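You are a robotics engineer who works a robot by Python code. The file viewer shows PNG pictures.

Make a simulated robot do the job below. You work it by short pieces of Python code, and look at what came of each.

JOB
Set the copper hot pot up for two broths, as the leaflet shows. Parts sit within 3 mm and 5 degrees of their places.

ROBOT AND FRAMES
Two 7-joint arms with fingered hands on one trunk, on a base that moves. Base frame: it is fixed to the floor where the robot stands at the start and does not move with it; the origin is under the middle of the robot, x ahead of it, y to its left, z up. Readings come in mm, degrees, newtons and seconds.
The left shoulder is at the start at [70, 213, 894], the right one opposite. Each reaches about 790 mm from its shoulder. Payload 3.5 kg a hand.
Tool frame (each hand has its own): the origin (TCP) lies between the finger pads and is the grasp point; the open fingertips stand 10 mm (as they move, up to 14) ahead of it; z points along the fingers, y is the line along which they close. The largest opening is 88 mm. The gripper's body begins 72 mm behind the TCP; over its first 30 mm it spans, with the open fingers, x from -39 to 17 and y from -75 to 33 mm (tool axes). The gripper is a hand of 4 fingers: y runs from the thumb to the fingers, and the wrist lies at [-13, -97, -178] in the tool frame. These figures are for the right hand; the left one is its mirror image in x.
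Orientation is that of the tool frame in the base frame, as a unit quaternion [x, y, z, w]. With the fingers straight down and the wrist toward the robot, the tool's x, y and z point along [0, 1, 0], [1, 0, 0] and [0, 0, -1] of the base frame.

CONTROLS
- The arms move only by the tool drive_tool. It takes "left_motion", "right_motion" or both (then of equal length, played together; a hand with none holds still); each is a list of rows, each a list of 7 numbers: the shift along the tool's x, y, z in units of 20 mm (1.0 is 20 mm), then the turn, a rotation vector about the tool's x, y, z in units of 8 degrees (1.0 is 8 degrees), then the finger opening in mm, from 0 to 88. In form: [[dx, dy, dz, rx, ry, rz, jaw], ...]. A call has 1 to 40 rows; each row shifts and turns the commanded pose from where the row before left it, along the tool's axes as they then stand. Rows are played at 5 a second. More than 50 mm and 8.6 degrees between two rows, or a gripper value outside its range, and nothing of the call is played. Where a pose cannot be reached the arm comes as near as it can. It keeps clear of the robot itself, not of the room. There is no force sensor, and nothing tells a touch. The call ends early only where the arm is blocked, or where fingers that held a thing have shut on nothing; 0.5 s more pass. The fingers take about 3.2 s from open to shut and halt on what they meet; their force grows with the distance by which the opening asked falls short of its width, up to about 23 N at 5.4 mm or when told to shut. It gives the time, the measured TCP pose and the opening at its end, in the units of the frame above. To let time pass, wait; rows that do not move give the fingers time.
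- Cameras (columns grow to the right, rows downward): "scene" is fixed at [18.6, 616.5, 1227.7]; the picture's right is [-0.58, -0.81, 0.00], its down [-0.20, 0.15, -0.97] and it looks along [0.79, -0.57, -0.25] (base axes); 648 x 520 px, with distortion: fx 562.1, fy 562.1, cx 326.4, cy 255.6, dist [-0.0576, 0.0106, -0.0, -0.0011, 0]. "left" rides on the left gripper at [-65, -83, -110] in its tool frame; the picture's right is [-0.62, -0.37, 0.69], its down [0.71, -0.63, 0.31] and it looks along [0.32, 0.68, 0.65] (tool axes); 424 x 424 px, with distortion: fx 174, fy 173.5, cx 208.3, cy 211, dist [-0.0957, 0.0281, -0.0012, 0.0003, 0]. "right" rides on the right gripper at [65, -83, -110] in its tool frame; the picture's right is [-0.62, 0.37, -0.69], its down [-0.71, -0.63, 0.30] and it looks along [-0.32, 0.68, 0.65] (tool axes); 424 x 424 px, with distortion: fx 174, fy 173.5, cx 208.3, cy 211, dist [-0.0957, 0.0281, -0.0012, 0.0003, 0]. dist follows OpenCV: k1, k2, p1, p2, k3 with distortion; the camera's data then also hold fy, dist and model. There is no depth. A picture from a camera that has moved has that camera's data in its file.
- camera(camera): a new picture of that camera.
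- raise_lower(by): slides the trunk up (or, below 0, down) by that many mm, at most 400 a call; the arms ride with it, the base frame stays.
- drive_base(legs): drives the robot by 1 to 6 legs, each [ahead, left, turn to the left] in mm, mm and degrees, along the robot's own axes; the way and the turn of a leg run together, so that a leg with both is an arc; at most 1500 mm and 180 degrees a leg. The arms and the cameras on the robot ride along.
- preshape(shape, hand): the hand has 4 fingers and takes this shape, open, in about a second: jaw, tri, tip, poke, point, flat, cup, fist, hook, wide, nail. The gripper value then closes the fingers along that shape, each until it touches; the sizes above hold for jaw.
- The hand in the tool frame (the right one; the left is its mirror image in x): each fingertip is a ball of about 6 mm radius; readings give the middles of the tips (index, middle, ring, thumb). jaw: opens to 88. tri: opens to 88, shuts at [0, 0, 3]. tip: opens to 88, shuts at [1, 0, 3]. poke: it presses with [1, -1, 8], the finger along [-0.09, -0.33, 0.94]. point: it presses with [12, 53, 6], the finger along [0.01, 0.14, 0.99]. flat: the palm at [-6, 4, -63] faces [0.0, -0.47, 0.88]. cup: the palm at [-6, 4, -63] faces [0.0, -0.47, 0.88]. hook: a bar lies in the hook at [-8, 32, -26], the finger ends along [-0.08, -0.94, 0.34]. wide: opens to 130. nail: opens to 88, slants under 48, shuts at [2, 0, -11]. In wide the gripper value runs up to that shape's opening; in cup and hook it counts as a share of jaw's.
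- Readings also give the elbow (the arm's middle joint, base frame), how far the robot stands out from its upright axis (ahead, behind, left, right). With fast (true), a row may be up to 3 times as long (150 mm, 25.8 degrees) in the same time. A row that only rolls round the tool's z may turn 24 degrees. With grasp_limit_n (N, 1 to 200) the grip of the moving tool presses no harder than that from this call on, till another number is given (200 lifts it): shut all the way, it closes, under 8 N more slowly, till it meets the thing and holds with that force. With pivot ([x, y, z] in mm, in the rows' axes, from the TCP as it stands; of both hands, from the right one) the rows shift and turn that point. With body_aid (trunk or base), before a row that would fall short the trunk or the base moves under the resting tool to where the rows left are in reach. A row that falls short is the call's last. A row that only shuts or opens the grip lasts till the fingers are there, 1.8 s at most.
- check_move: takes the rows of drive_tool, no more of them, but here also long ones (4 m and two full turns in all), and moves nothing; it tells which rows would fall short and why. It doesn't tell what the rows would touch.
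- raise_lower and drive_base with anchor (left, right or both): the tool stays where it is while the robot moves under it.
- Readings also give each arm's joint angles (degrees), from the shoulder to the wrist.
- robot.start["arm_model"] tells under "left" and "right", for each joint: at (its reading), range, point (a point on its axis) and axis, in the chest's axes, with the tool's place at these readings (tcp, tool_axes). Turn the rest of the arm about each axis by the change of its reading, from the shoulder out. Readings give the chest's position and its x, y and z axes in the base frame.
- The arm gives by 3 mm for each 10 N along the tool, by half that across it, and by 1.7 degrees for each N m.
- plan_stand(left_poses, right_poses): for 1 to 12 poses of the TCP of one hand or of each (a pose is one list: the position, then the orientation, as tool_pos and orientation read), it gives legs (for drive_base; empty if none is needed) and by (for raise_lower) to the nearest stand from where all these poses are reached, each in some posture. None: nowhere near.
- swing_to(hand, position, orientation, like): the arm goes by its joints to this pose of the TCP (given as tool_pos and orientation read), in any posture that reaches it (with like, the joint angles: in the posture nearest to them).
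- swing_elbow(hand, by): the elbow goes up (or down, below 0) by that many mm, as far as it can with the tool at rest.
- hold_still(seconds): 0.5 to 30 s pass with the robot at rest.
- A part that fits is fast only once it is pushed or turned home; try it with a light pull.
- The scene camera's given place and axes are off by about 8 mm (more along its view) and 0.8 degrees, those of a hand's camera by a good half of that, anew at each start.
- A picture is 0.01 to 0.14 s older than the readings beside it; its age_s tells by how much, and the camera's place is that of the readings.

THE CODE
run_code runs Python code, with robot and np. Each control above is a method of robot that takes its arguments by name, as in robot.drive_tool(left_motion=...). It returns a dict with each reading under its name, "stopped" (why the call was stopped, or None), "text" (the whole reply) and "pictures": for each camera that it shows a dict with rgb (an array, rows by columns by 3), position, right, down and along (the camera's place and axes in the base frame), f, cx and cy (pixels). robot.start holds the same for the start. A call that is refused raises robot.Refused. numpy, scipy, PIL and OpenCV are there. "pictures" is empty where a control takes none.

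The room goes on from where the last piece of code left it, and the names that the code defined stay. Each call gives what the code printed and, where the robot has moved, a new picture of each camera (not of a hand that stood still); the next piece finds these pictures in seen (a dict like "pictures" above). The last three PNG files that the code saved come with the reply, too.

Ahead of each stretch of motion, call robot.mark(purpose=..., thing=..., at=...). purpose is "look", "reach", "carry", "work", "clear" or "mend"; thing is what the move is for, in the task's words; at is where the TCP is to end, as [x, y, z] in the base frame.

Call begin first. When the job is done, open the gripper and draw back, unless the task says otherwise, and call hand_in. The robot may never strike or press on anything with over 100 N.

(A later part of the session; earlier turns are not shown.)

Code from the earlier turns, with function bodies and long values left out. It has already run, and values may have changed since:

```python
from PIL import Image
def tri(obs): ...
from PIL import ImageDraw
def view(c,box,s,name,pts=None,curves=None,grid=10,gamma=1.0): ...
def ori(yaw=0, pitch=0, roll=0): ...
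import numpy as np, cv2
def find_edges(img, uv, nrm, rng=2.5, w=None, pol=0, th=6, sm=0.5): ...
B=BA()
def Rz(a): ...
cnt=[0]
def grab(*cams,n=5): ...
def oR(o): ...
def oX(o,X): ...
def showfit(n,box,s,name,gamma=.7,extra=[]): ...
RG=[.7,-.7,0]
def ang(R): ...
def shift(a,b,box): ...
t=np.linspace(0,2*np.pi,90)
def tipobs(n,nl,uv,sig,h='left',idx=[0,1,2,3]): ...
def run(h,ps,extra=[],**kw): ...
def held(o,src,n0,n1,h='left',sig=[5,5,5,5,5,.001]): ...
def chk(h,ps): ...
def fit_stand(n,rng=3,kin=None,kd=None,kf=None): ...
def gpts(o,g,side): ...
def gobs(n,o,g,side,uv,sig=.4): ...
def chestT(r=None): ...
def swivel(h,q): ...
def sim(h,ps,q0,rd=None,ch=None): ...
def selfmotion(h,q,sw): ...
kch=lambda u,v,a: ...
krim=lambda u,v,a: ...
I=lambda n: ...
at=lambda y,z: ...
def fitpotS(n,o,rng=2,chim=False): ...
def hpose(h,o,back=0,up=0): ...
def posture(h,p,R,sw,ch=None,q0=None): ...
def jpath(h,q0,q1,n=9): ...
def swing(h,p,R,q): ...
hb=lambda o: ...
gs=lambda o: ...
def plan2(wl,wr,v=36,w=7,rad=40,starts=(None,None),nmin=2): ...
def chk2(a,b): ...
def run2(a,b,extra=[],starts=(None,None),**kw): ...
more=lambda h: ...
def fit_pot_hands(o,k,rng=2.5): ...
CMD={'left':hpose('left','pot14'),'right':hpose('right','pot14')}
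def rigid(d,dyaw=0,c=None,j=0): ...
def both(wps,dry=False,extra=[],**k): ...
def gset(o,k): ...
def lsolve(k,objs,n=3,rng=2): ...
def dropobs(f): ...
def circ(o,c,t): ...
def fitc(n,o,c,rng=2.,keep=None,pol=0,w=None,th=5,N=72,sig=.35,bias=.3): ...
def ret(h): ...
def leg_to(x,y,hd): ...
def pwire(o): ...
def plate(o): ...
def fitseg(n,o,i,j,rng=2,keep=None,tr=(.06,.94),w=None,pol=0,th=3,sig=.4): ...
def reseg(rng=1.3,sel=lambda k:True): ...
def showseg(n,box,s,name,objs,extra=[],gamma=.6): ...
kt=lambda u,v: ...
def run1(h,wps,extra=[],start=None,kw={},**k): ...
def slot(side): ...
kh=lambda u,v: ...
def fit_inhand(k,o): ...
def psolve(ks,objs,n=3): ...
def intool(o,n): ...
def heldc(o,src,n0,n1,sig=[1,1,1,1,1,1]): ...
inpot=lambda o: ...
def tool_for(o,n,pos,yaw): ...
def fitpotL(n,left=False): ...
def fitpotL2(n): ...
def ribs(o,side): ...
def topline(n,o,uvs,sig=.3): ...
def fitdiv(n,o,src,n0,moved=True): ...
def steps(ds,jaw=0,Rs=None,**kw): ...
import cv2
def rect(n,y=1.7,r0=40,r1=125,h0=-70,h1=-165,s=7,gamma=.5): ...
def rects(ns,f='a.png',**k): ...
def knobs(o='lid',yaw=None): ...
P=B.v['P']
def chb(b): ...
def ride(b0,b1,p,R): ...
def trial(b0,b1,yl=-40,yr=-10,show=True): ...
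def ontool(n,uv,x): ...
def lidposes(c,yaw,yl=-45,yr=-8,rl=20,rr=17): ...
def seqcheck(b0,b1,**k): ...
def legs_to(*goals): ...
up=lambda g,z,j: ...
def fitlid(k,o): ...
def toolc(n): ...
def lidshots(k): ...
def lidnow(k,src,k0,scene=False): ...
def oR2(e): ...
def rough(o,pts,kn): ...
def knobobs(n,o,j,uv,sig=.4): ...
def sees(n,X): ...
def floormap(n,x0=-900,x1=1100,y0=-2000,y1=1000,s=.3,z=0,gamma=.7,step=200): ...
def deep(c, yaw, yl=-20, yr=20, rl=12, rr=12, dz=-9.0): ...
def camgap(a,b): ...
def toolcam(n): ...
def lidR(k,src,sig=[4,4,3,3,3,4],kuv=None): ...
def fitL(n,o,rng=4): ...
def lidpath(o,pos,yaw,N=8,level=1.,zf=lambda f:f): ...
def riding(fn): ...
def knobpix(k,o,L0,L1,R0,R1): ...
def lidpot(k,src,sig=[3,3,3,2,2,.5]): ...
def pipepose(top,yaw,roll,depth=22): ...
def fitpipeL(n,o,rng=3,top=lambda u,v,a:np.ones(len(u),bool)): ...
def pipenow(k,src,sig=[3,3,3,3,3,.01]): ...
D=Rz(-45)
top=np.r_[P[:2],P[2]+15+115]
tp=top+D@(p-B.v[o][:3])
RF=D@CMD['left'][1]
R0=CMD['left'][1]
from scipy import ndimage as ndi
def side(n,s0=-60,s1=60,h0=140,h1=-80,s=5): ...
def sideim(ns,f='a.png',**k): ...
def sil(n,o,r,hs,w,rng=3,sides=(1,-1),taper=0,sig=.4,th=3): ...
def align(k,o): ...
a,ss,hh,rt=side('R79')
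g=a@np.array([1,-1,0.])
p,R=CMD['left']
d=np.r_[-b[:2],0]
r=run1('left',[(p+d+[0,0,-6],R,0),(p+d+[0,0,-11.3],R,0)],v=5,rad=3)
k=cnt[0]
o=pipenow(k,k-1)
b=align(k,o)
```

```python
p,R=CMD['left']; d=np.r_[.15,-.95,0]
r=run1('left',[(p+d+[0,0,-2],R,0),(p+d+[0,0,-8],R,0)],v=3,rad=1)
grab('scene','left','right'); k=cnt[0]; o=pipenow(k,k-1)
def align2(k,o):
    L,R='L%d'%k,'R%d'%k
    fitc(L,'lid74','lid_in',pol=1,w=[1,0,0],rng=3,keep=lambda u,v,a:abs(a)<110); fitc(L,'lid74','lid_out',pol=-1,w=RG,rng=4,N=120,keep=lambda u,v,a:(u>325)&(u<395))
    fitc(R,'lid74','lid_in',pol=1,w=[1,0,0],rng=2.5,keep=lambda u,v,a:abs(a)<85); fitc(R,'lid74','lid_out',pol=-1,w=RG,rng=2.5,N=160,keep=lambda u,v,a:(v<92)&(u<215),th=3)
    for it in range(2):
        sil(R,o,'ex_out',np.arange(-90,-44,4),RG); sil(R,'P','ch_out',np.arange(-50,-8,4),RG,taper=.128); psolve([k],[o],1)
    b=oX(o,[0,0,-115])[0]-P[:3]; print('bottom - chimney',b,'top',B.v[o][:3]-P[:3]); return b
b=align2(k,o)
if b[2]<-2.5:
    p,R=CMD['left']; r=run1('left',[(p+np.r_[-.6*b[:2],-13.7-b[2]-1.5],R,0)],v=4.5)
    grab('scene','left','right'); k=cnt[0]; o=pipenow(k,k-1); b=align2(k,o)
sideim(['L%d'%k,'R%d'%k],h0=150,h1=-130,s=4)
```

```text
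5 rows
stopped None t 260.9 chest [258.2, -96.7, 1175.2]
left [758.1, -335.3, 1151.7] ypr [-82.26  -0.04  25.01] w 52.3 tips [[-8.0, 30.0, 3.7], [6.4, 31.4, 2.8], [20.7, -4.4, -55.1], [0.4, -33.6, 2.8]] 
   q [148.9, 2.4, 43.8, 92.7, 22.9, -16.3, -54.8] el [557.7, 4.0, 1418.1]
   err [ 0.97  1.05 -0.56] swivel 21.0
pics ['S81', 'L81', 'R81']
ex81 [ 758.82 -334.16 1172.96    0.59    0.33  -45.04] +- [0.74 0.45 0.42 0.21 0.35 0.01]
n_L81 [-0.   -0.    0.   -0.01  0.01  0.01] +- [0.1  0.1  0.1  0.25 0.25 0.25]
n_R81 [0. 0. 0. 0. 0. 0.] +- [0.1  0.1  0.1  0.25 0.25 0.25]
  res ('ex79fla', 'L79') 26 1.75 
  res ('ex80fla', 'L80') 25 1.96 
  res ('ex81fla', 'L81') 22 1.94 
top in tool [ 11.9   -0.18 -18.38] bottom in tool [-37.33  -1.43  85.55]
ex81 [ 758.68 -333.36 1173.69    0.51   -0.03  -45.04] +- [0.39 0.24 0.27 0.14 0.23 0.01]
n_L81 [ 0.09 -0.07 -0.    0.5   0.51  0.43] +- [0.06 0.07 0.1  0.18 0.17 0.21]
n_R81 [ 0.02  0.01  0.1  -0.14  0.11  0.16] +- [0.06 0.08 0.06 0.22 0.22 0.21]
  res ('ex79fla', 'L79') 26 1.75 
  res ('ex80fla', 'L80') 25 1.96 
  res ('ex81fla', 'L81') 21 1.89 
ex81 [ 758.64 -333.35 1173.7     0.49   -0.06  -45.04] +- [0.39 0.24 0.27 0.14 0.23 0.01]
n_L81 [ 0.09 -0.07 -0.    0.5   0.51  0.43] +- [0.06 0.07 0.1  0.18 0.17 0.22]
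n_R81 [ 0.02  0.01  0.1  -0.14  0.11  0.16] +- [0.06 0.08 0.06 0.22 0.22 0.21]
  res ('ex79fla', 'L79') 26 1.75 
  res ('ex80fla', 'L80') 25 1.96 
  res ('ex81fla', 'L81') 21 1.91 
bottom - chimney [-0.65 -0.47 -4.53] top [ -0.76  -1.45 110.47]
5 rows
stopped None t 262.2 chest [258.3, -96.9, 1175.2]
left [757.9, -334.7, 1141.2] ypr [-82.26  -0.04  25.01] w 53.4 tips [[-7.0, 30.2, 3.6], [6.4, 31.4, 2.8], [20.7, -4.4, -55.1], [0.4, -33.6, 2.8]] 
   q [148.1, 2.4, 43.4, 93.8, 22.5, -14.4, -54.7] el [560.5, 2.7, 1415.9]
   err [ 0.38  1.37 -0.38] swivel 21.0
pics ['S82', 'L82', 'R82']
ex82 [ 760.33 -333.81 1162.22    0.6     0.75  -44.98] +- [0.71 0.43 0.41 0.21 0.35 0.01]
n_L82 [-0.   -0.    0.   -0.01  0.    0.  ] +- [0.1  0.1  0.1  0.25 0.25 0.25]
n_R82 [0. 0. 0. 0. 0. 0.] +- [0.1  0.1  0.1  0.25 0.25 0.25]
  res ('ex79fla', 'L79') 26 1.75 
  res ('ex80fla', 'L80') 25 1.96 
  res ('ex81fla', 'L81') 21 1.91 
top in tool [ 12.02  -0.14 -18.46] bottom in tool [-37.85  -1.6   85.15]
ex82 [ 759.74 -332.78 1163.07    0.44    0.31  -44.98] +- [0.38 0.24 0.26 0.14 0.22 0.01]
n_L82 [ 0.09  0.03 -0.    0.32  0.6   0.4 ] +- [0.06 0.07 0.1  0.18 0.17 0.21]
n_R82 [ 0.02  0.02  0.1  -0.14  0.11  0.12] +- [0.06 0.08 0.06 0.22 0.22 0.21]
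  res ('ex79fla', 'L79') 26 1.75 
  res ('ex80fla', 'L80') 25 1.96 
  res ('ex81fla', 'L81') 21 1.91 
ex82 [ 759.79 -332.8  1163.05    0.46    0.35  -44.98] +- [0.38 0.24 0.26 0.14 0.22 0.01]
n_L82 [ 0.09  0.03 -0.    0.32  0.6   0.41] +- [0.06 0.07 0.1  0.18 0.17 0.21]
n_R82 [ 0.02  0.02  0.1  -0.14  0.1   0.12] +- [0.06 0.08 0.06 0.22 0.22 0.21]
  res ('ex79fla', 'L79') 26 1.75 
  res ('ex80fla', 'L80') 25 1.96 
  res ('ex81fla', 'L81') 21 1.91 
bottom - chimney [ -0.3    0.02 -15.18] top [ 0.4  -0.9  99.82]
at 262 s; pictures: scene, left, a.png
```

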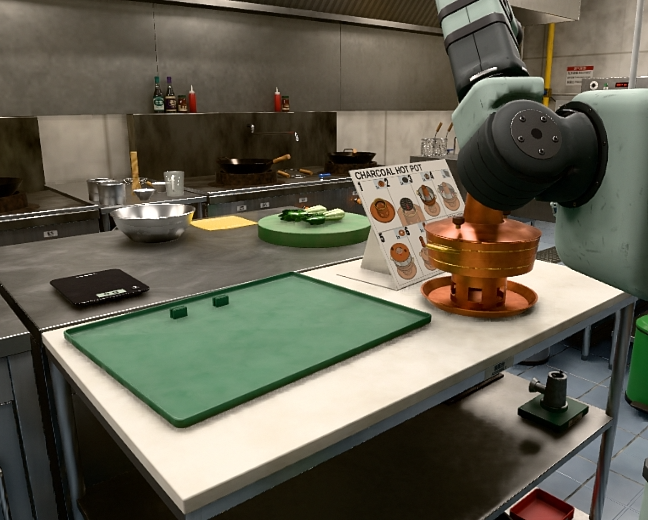

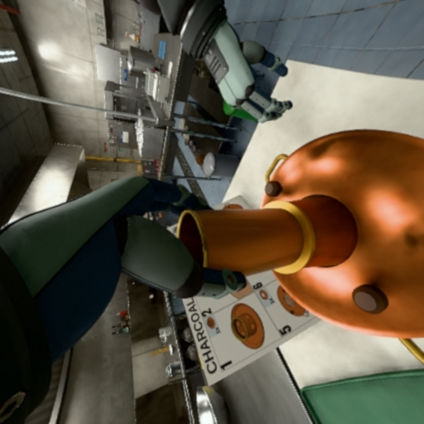

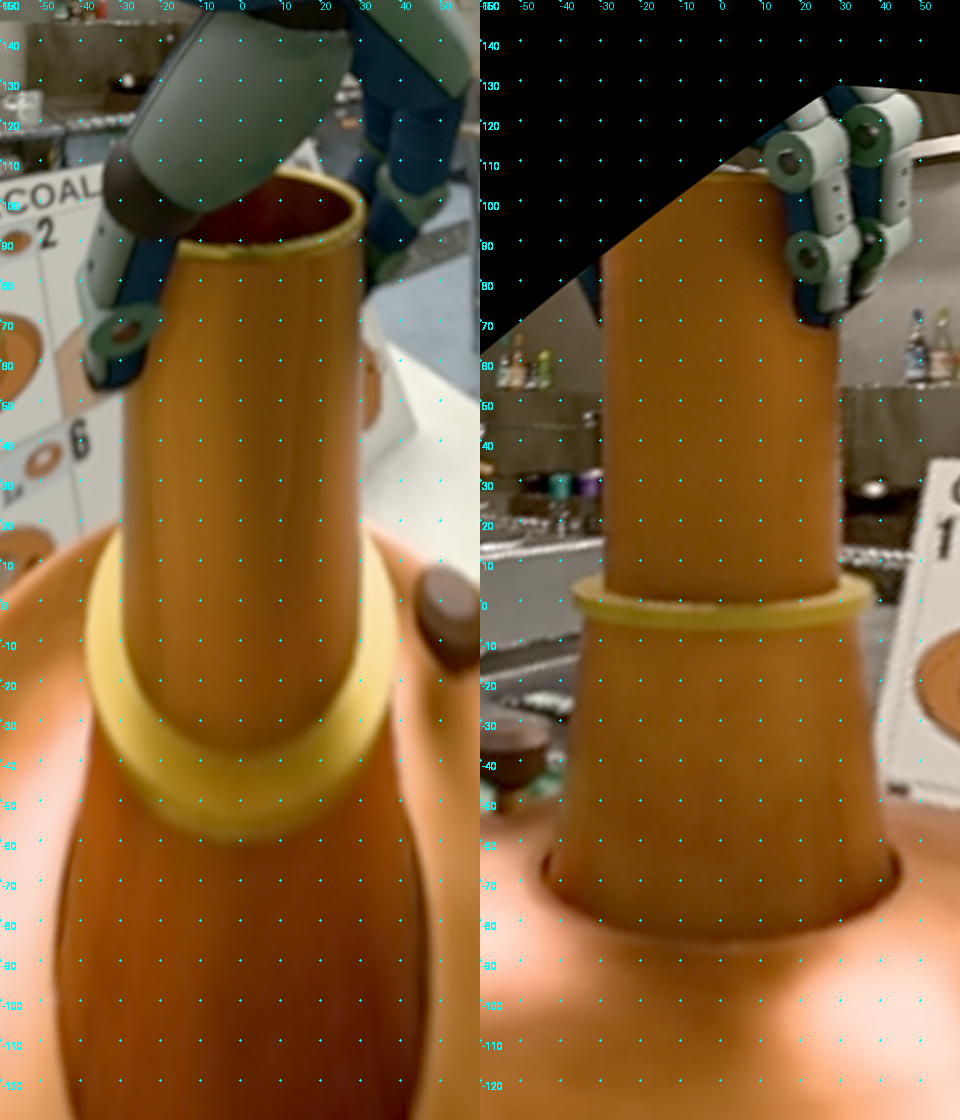

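```python
p,R=CMD['left']; r=run1('left',[(p+[0,.4,-2.5],R,0)],v=2)
grab('scene','left','right'); k=cnt[0]; o=pipenow(k,k-1); b=align2(k,o)
sideim(['R82','R%d'%k],h0=120,h1=-30,s=7)
```

```text
3 rows
stopped None t 262.9 chest [257.5, -96.3, 1176.1]
left [757.5, -334.4, 1140.8] ypr [-82.08   0.24  25.11] w 53.4 tips [[-7.0, 30.2, 3.6], [6.4, 31.7, 2.9], [20.7, -4.4, -55.1], [0.4, -33.6, 2.8]] 
   q [148.1, 2.4, 43.4, 94.1, 22.4, -14.0, -54.6] el [561.2, 0.3, 1413.7]
   err [-0.02  1.27  1.72] swivel 21.0
pics ['S83', 'L83', 'R83']
ex83 [ 760.   -332.33 1162.76    0.63    0.91  -44.99] +- [0.71 0.43 0.41 0.21 0.35 0.01]
n_L83 [-0.   -0.    0.   -0.01  0.    0.  ] +- [0.1  0.1  0.1  0.25 0.25 0.25]
n_R83 [0. 0. 0. 0. 0. 0.] +- [0.1  0.1  0.1  0.25 0.25 0.25]
  res ('ex79fla', 'L79') 26 1.75 
  res ('ex80fla', 'L80') 25 1.96 
  res ('ex81fla', 'L81') 21 1.91 
top in tool [ 12.55  -0.27 -18.67] bottom in tool [-37.79  -2.29  84.71]
ex83 [ 759.91 -331.95 1163.25    0.48    0.7   -44.99] +- [0.38 0.24 0.26 0.14 0.22 0.01]
n_L83 [-0.03  0.02 -0.    0.27  0.18  0.31] +- [0.06 0.07 0.1  0.18 0.17 0.21]
n_R83 [ 0.02  0.01  0.1  -0.13  0.1   0.14] +- [0.06 0.08 0.06 0.22 0.22 0.21]
  res ('ex79fla', 'L79') 26 1.75 
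  res ('ex80fla', 'L80') 25 1.96 
  res ('ex81fla', 'L81') 21 1.91 
ex83 [ 759.9  -331.94 1163.26    0.48    0.7   -44.99] +- [0.38 0.24 0.26 0.14 0.22 0.01]
n_L83 [-0.03  0.02 -0.    0.27  0.18  0.31] +- [0.06 0.07 0.1  0.18 0.17 0.21]
n_R83 [ 0.02  0.01  0.1  -0.13  0.1   0.14] +- [0.06 0.08 0.06 0.22 0.22 0.21]
  res ('ex79fla', 'L79') 26 1.75 
  res ('ex80fla', 'L80') 25 1.96 
  res ('ex81fla', 'L81') 21 1.91 
bottom - chimney [ -0.89   0.91 -14.97] top [  0.51  -0.05 100.02]
at 263 s; pictures: scene, a.png
```

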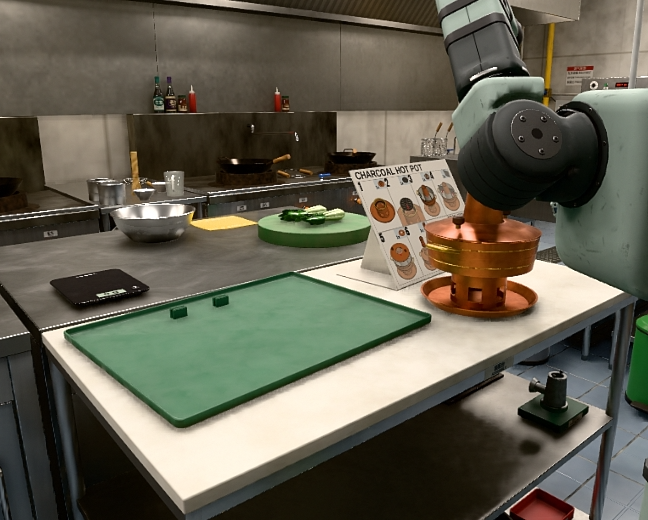

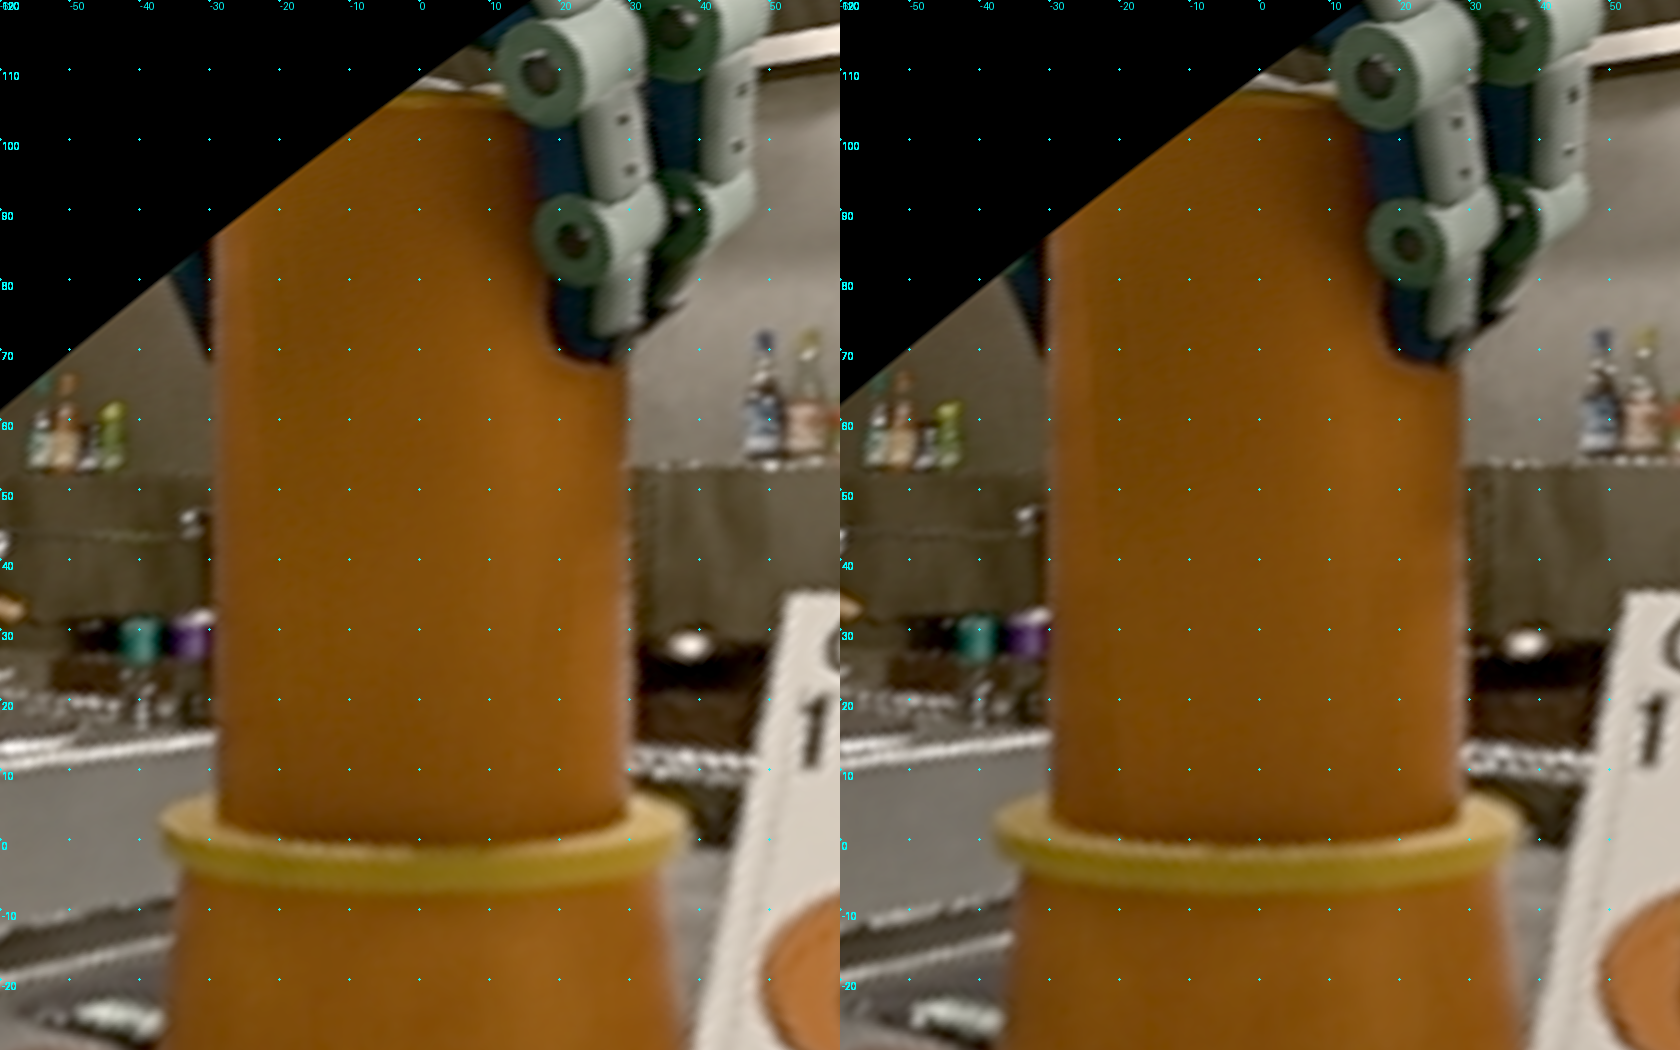

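```python
robot.mark(purpose='clear',thing='chimney pipe',at=[690,-60,1130])
p,R=CMD['left']; r=run1('left',[(p+[0,0,2],R,78)],extra=[78],nmin=1)
if r and r['left_gripper_width']>72:
    pl,Rl=CMD['left']; pr,Rr=CMD['right']
    wps=[[(pl+[-4,0,52],Rl,78),(pr+[-15,-6,8],Rr,40)],[(np.array([715,-225,1200.]),ori(-68,0,19),78),(np.array([590,-535,1030.]),ori(32,0,2),40)],[(np.array([690,-70,1130.]),ori(-52,0,8),78),(np.array([545,-545,1045.]),ori(20,0,0),40)]]
    r=both(wps,v=32,rad=18)
grab('scene','left','right'); k=cnt[0]
view(B.cam('L%d'%k),(0,0,424,424),2.4,'a.png',gamma=.7); view(B.cam('R%d'%k),(0,0,424,424),2.4,'b.png',gamma=.7)
```

```text
2 rows
stopped None t 263.7 chest [257.6, -96.4, 1176.0]
left [757.9, -333.4, 1141.6] ypr [-82.26  -0.05  24.9 ] w 58.1 tips [[-6.7, 32.5, 4.0], [7.1, 33.3, 3.3], [20.7, -4.4, -55.1], [1.5, -36.9, 3.1]] 
   q [148.2, 2.4, 43.4, 94.1, 22.5, -14.3, -54.6] el [558.0, 3.2, 1419.2]
   err [0.38 2.27 0.52] swivel 21.0
pics ['S84', 'L84', 'R84']
at 264 s; pictures: scene, left, a.png, b.png
```

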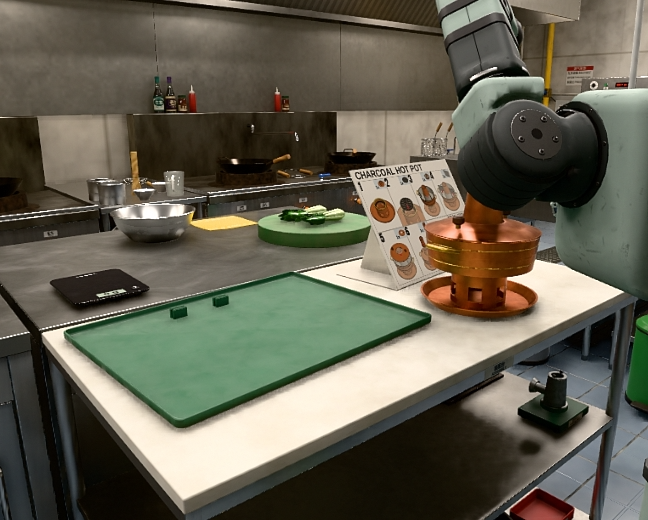

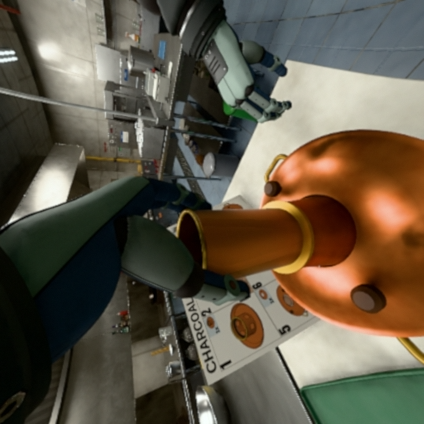

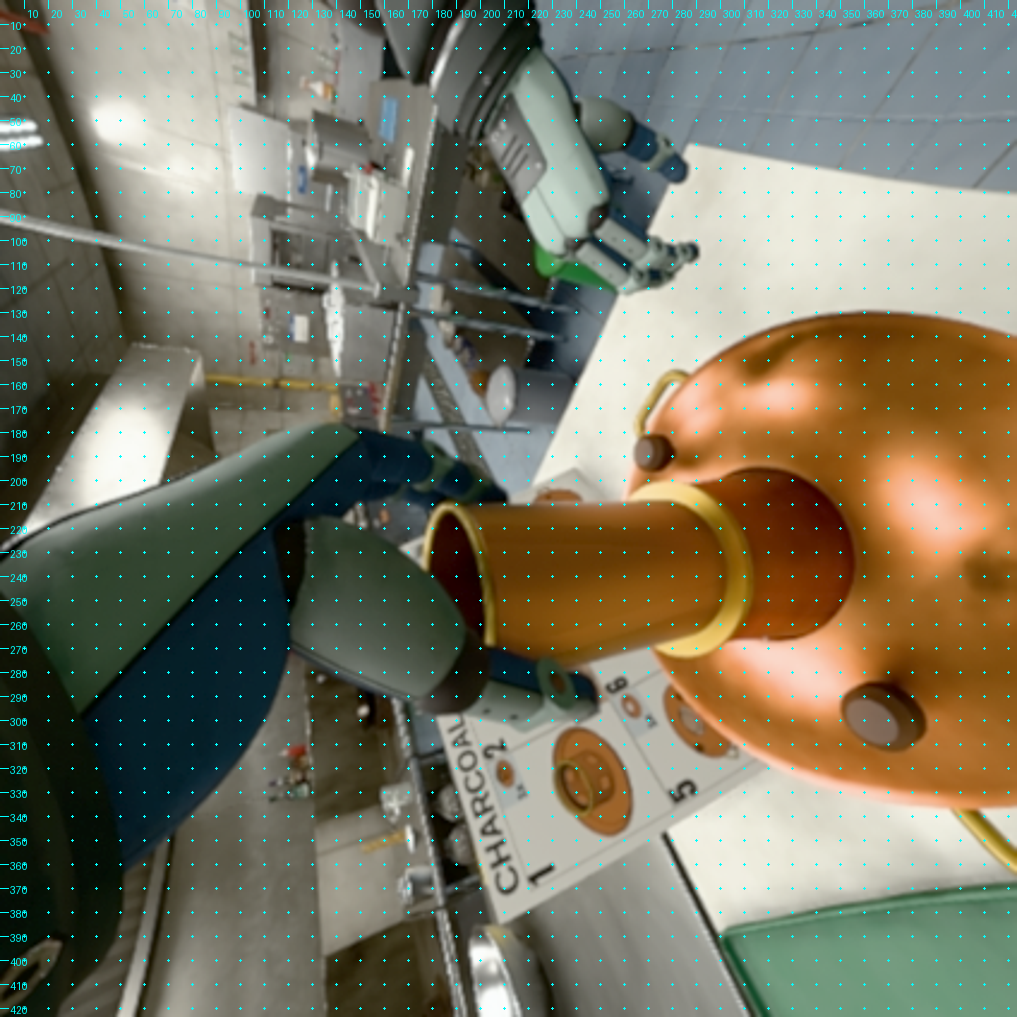

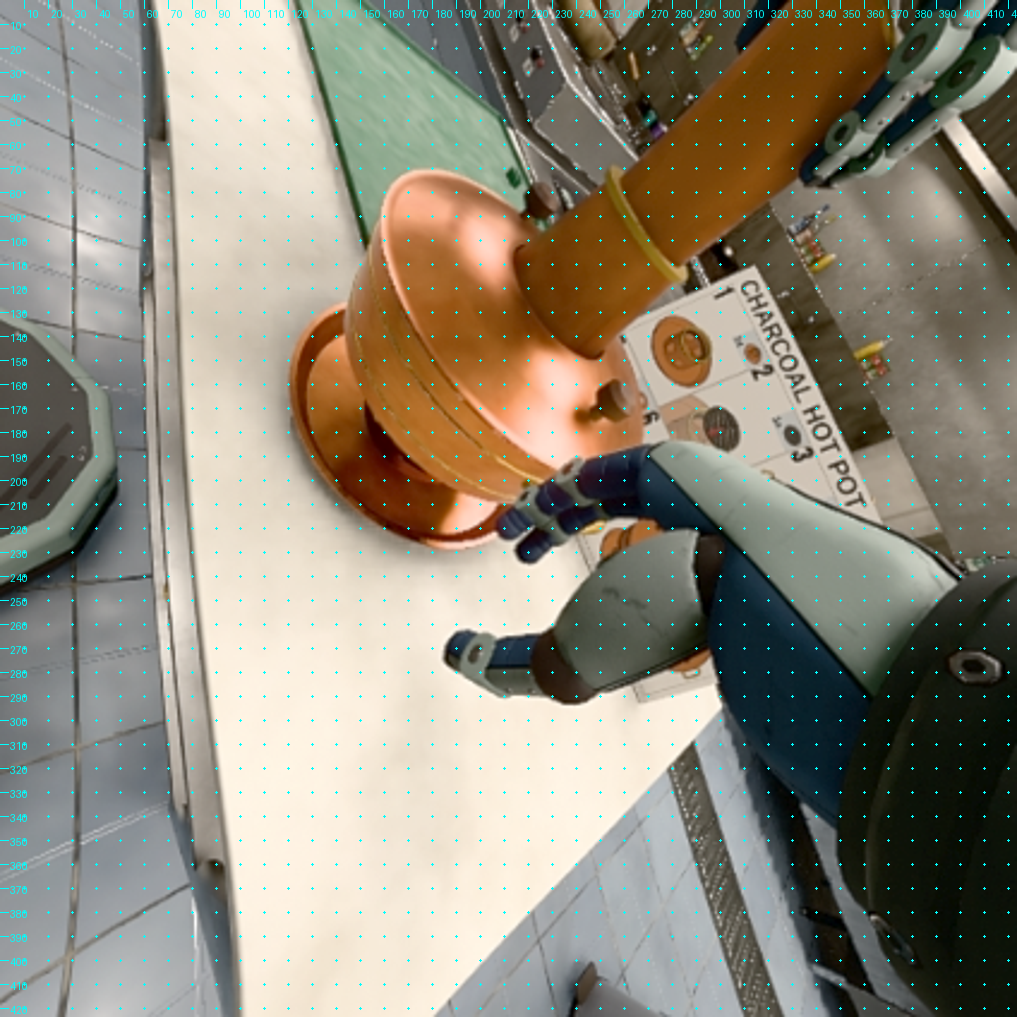

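```python
pl,Rl=CMD['left']; pr,Rr=CMD['right']
wps=[[(pl+[0,0,56],Rl,80),(pr+[-15,-6,8],Rr,40)],[(np.array([715,-225,1200.]),ori(-68,0,19),80),(np.array([590,-535,1030.]),ori(32,0,2),44)],[(np.array([690,-70,1130.]),ori(-52,0,8),80),(np.array([545,-545,1045.]),ori(22,0,0),50)]]
r=both(wps,v=30,rad=18)
grab('scene','left','right'); k=cnt[0]
ex=[circ('lid74',c,t) for c in('lid_in','lid_out')]+[circ('ex83',c,t[::2]) for c in('ex_out','fla')]+[circ('stand','st_dish_in',t),hb('P')]
for n,f in(('L%d'%k,'a.png'),('R%d'%k,'b.png')):
    q=B.proj(n,np.vstack(ex)); lo=q.min(0)-15; hi=q.max(0)+15; box=(int(lo[0]),int(lo[1]),int(hi[0]),int(hi[1])); view(B.cam(n),box,1000/max(box[2]-box[0],box[3]-box[1]),f,gamma=.7,curves=ex,pts=B.proj(n,knobs('lid74')),grid=0)
sideim(['L%d'%k,'R%d'%k],f='c.png',s0=-160,s1=160,h0=130,h1=-330,s=2.2)
print('stand shift',shift(I('S43'),I('S%d'%k),(420,280,540,322)),'pot shift',shift(I('S43'),I('S%d'%k),(420,246,545,280)),'tray',shift(I('S0'),I('S%d'%k),(140,395,230,432)),'leaflet',shift(I('S0'),I('S%d'%k),(345,160,425,200)))
```

```text
14 every row is in reach
14 rows
stopped None t 267.9 chest [257.7, -95.6, 1175.2]
left [691.5, -67.8, 1129.3] ypr [-52.45  -0.1    8.27] w 81.3 tips [[-6.2, 45.8, 3.4], [7.1, 47.1, 3.8], [20.5, -6.0, -47.9], [-0.3, -46.9, 1.9]] 
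   q [155.3, 57.0, 65.3, 137.0, 67.5, -12.8, -38.5] el [572.6, 258.1, 1338.7]
right [543.9, -545.5, 1045.9] ypr [21.51 -0.42  0.41] w 48.1 tips [[6.7, 30.1, 3.0], [-6.9, 31.3, 3.1], [-21.5, -5.5, -46.9], [0.4, -31.0, 2.1]] 
   q [163.2, 23.5, -25.1, 116.6, -25.6, -26.4, -63.2] el [278.5, -475.6, 1421.7]
   err [ 1.5  2.2 -0.7] [-1.1 -0.5  0.9]
pics ['S85', 'L85', 'R85']
stand shift (array([-0.06, -0.07], dtype=float32), 0.992) pot shift (array([ 0.13, -0.  ], dtype=float32), 0.997) tray (array([1.13, 0.61], dtype=float32), 0.923) leaflet (array([-0.06,  0.  ], dtype=float32), 0.552)
at 268 s; pictures: scene, right, left, a.png, b.png, c.png
```

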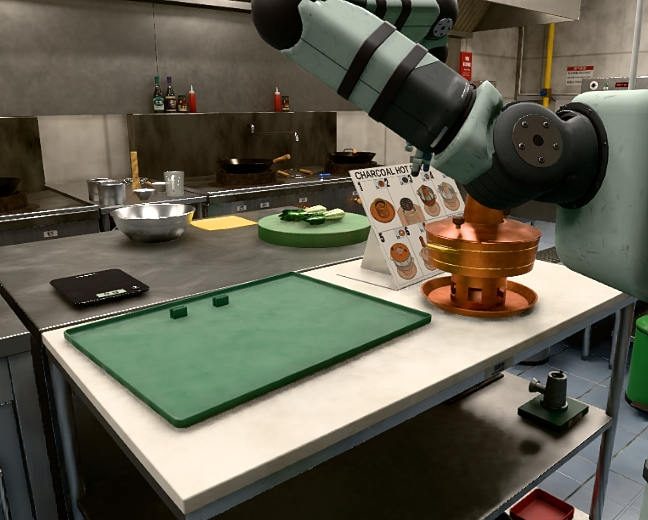

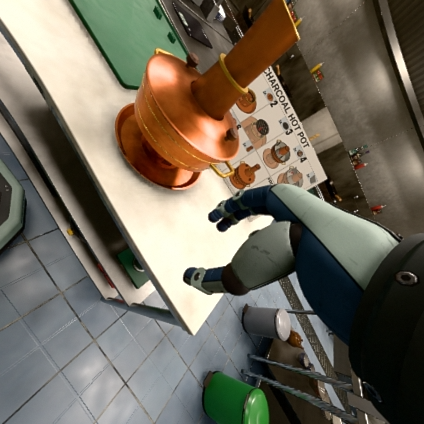

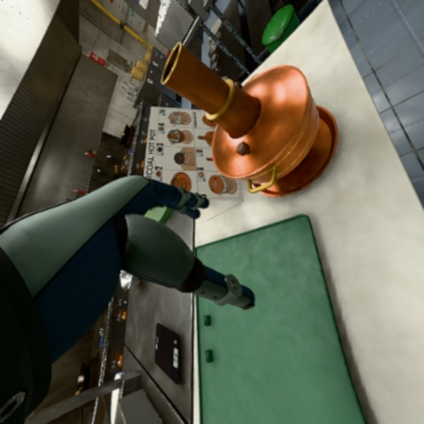

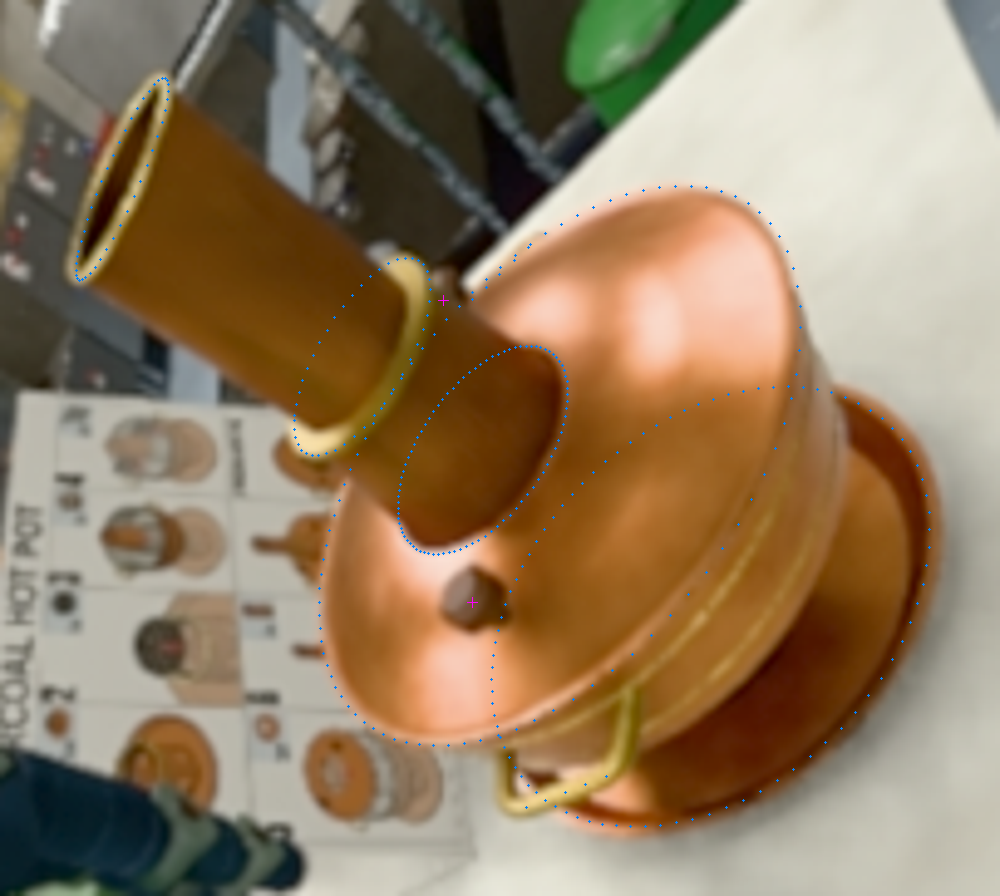

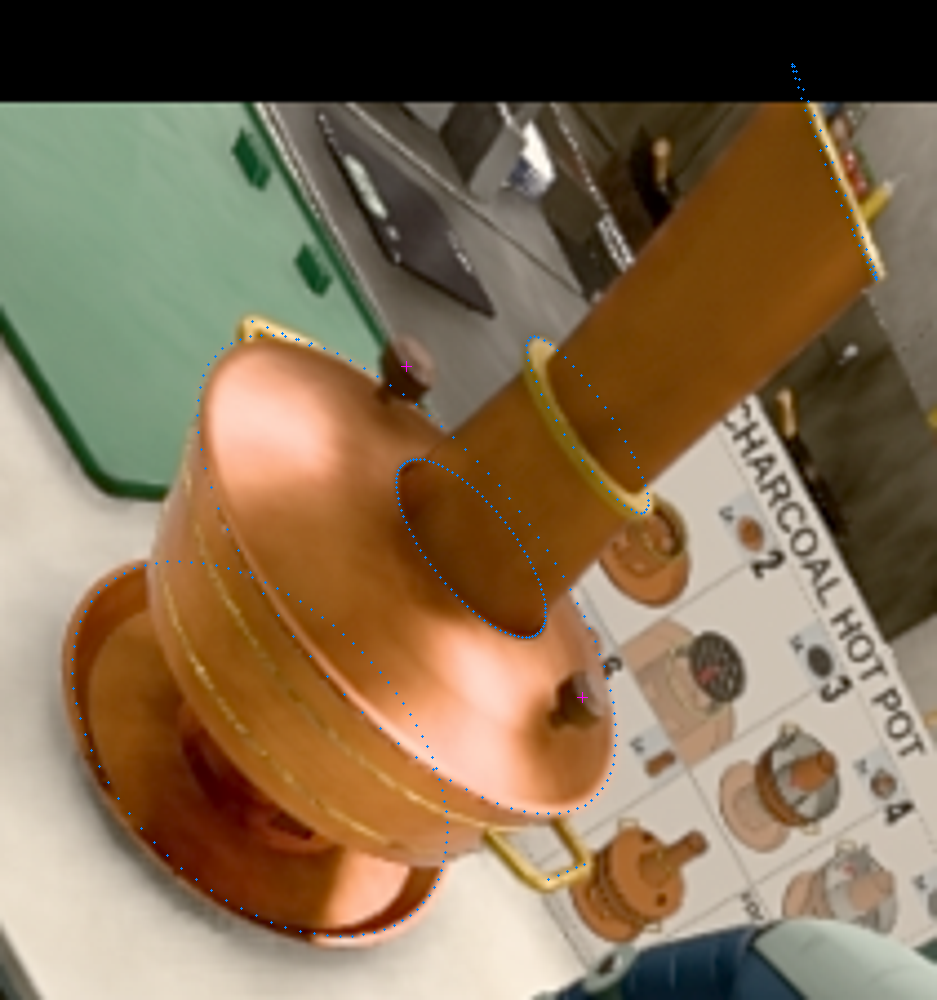

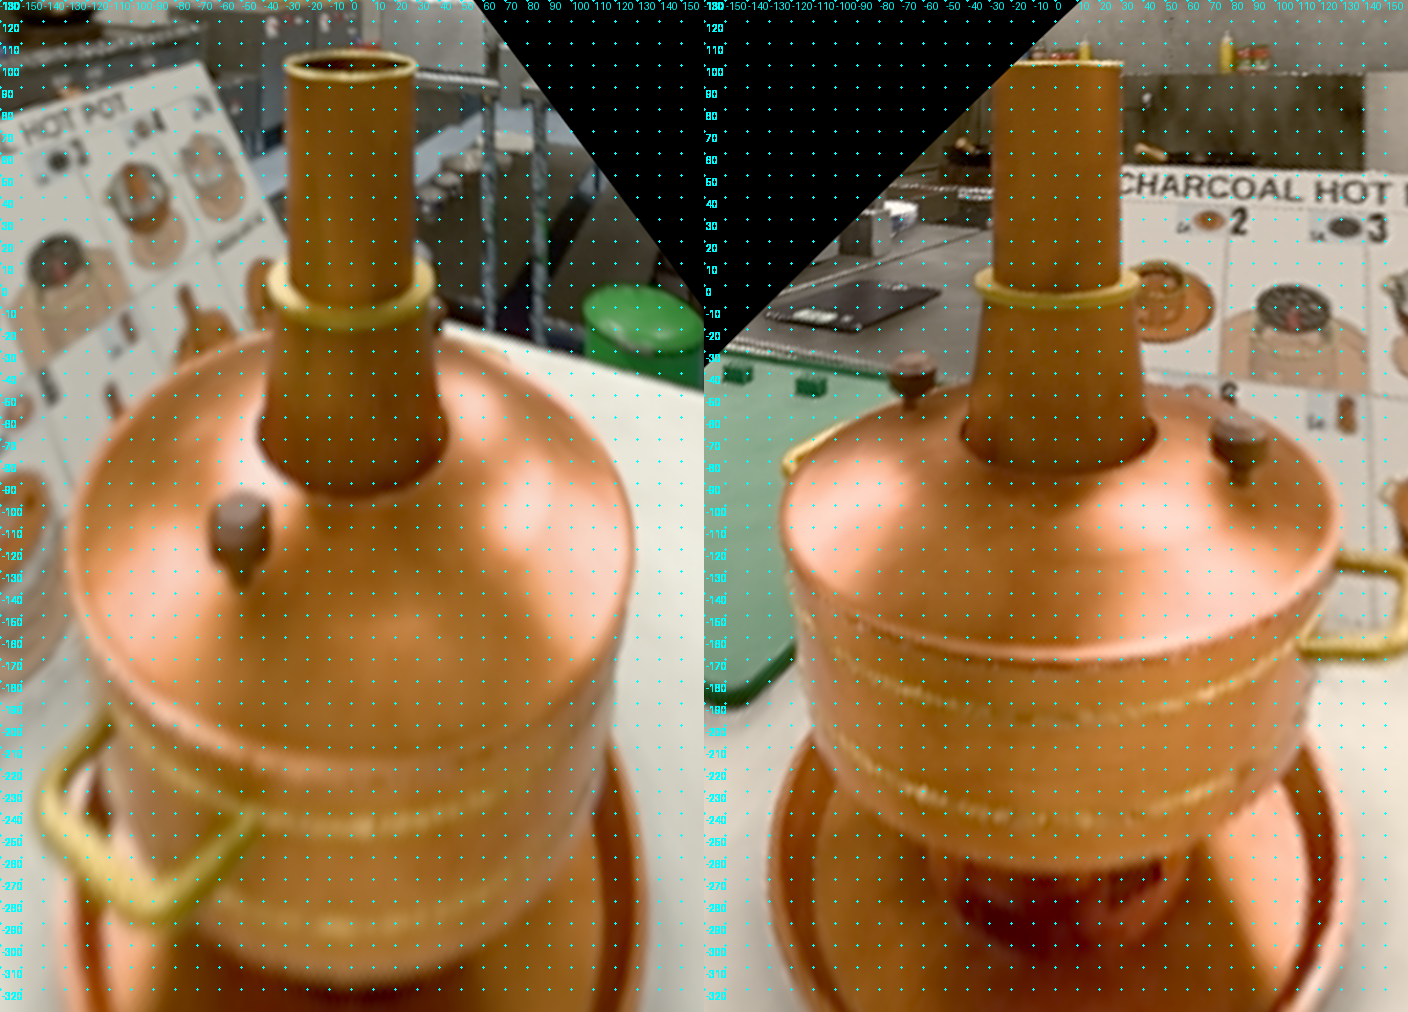

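```python
a0=B.pics['S0']['c']['rgb']; a1=B.pics['S85']['c']['rgb']
W=Image.new('RGB',(648*2,520)); W.paste(Image.fromarray(a0),(0,0)); W.paste(Image.fromarray(a1),(648,0)); W.resize((1944,780)).save('a.png')
for nm,box in(('mincer',(515,368,590,432)),('red box',(508,486,578,518)),('scale',(48,266,152,310)),('bowl',(108,200,196,245)),('leaflet foot',(360,240,418,292))):
    try: print(nm,shift(I('S0'),I('S85'),box),shift(I('S50'),I('S85'),box))
    except Exception as e_: print(nm,e_)
def px(n,xy):
    q=B.proj(n,np.vstack(ex)); lo=q.min(0)-15; hi=q.max(0)+15; box=(int(lo[0]),int(lo[1]),int(hi[0]),int(hi[1])); s=1000/max(box[2]-box[0],box[3]-box[1]); return np.array(box[:2])+(np.array(xy)+.5)/s-.5
kl,e1=tri([(B.cam('L85'),px('L85',(473,599))),(B.cam('R85'),px('R85',(407,366))),(B.cam('S85'),np.array([458,220.]))])
kr,e2=tri([(B.cam('R85'),px('R85',(583,697))),(B.cam('L79'),np.array([284.6,187.8])),(B.cam('R75'),np.array([256,167.]))])
print(kl,kr,'knob line',np.degrees(np.arctan2(*(kl-kr)[[1,0]])),'handles',P[5],'mid - pot',(kl+kr)/2-P[:3])
view(B.cam('R55'),(55,165,105,220),16,'b.png',gamma=.4,grid=0)
```

```text
mincer (array([0.03, 0.01], dtype=float32), 1.0) (array([0.01, 0.01], dtype=float32), 1.0)
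red box (array([0.02, 0.03], dtype=float32), 0.998) (array([0.  , 0.03], dtype=float32), 0.999)
scale (array([ 0.01, -0.04], dtype=float32), 0.997) (array([0., 0.], dtype=float32), 1.0)
bowl (array([-0., -0.], dtype=float32), 1.0) (array([-0.04, -0.05], dtype=float32), 0.854)
leaflet foot OpenCV(4.12.0) /io/opencv/modules/video/src/ecc.cpp:589: error: (-7:Iterations do not converge) The algorithm stopped before its convergence. The correlation is going to be minimized. Images may be uncorrelated or non-overlapped in function 'findTransformECC'

[ 755.65 -250.79 1009.76] [ 763.16 -414.55 1010.02] knob line 92.6267489916008 handles 92.51831111016604 mid - pot [  0.01  -0.77 -53.34]
at 268 s; pictures: a.png, b.png
```

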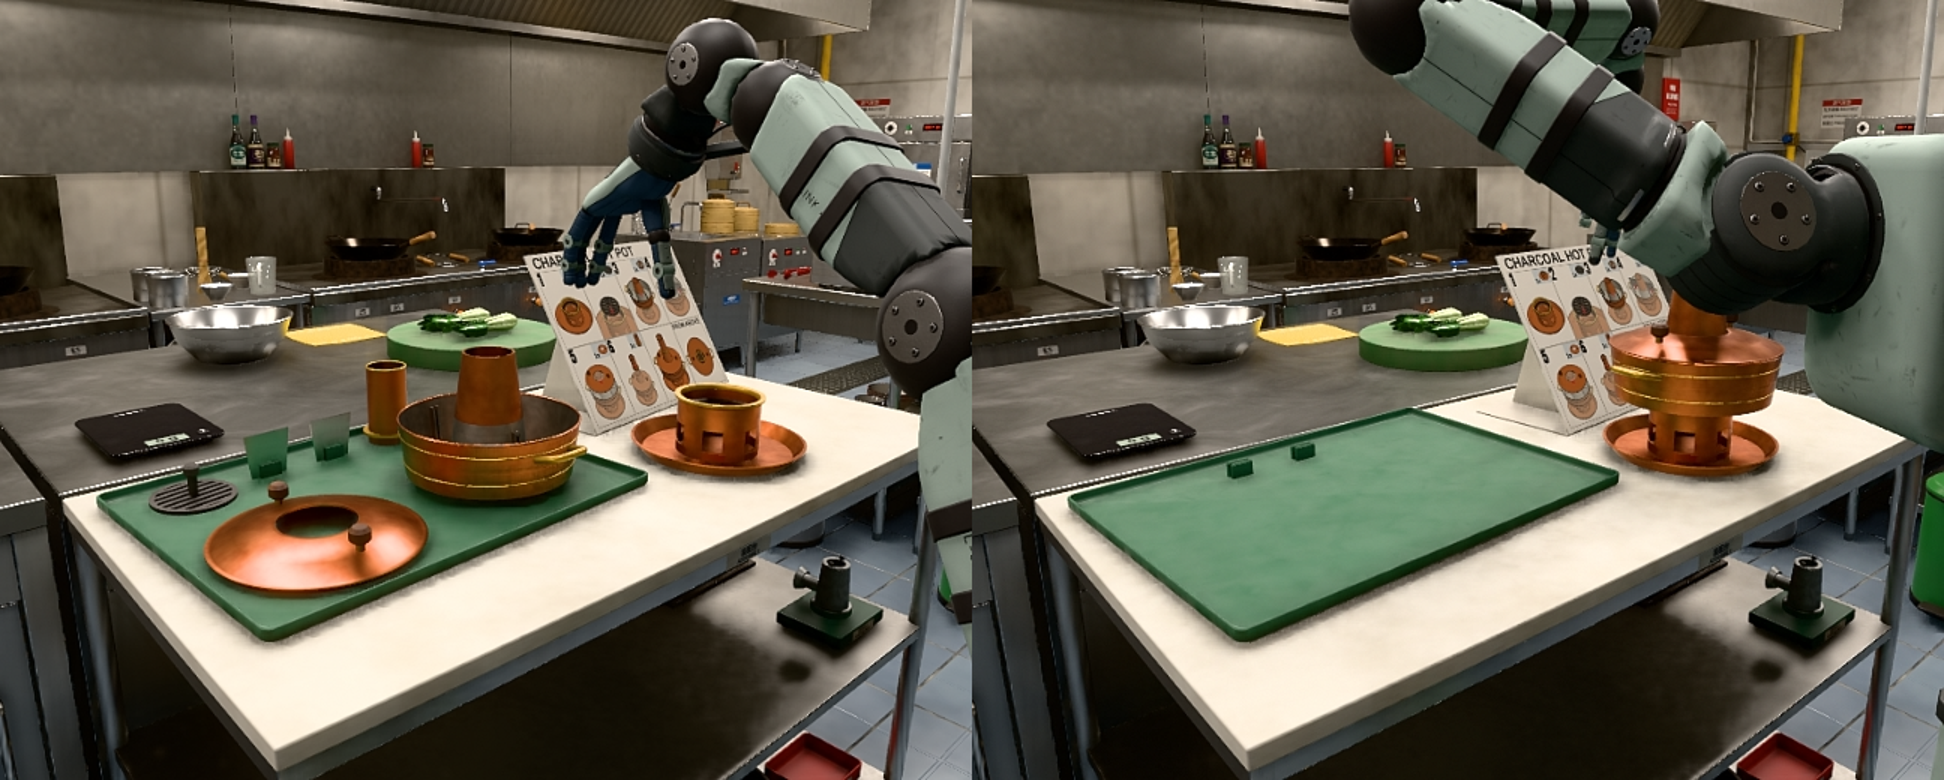

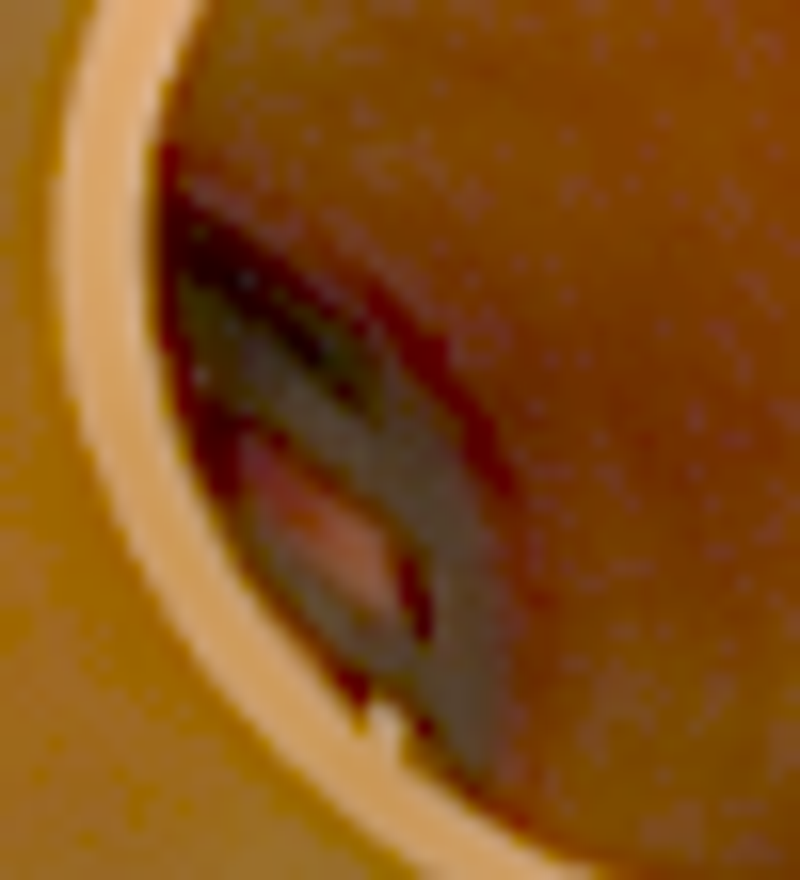

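Request:
hand_in()

```text
Handed in.
```

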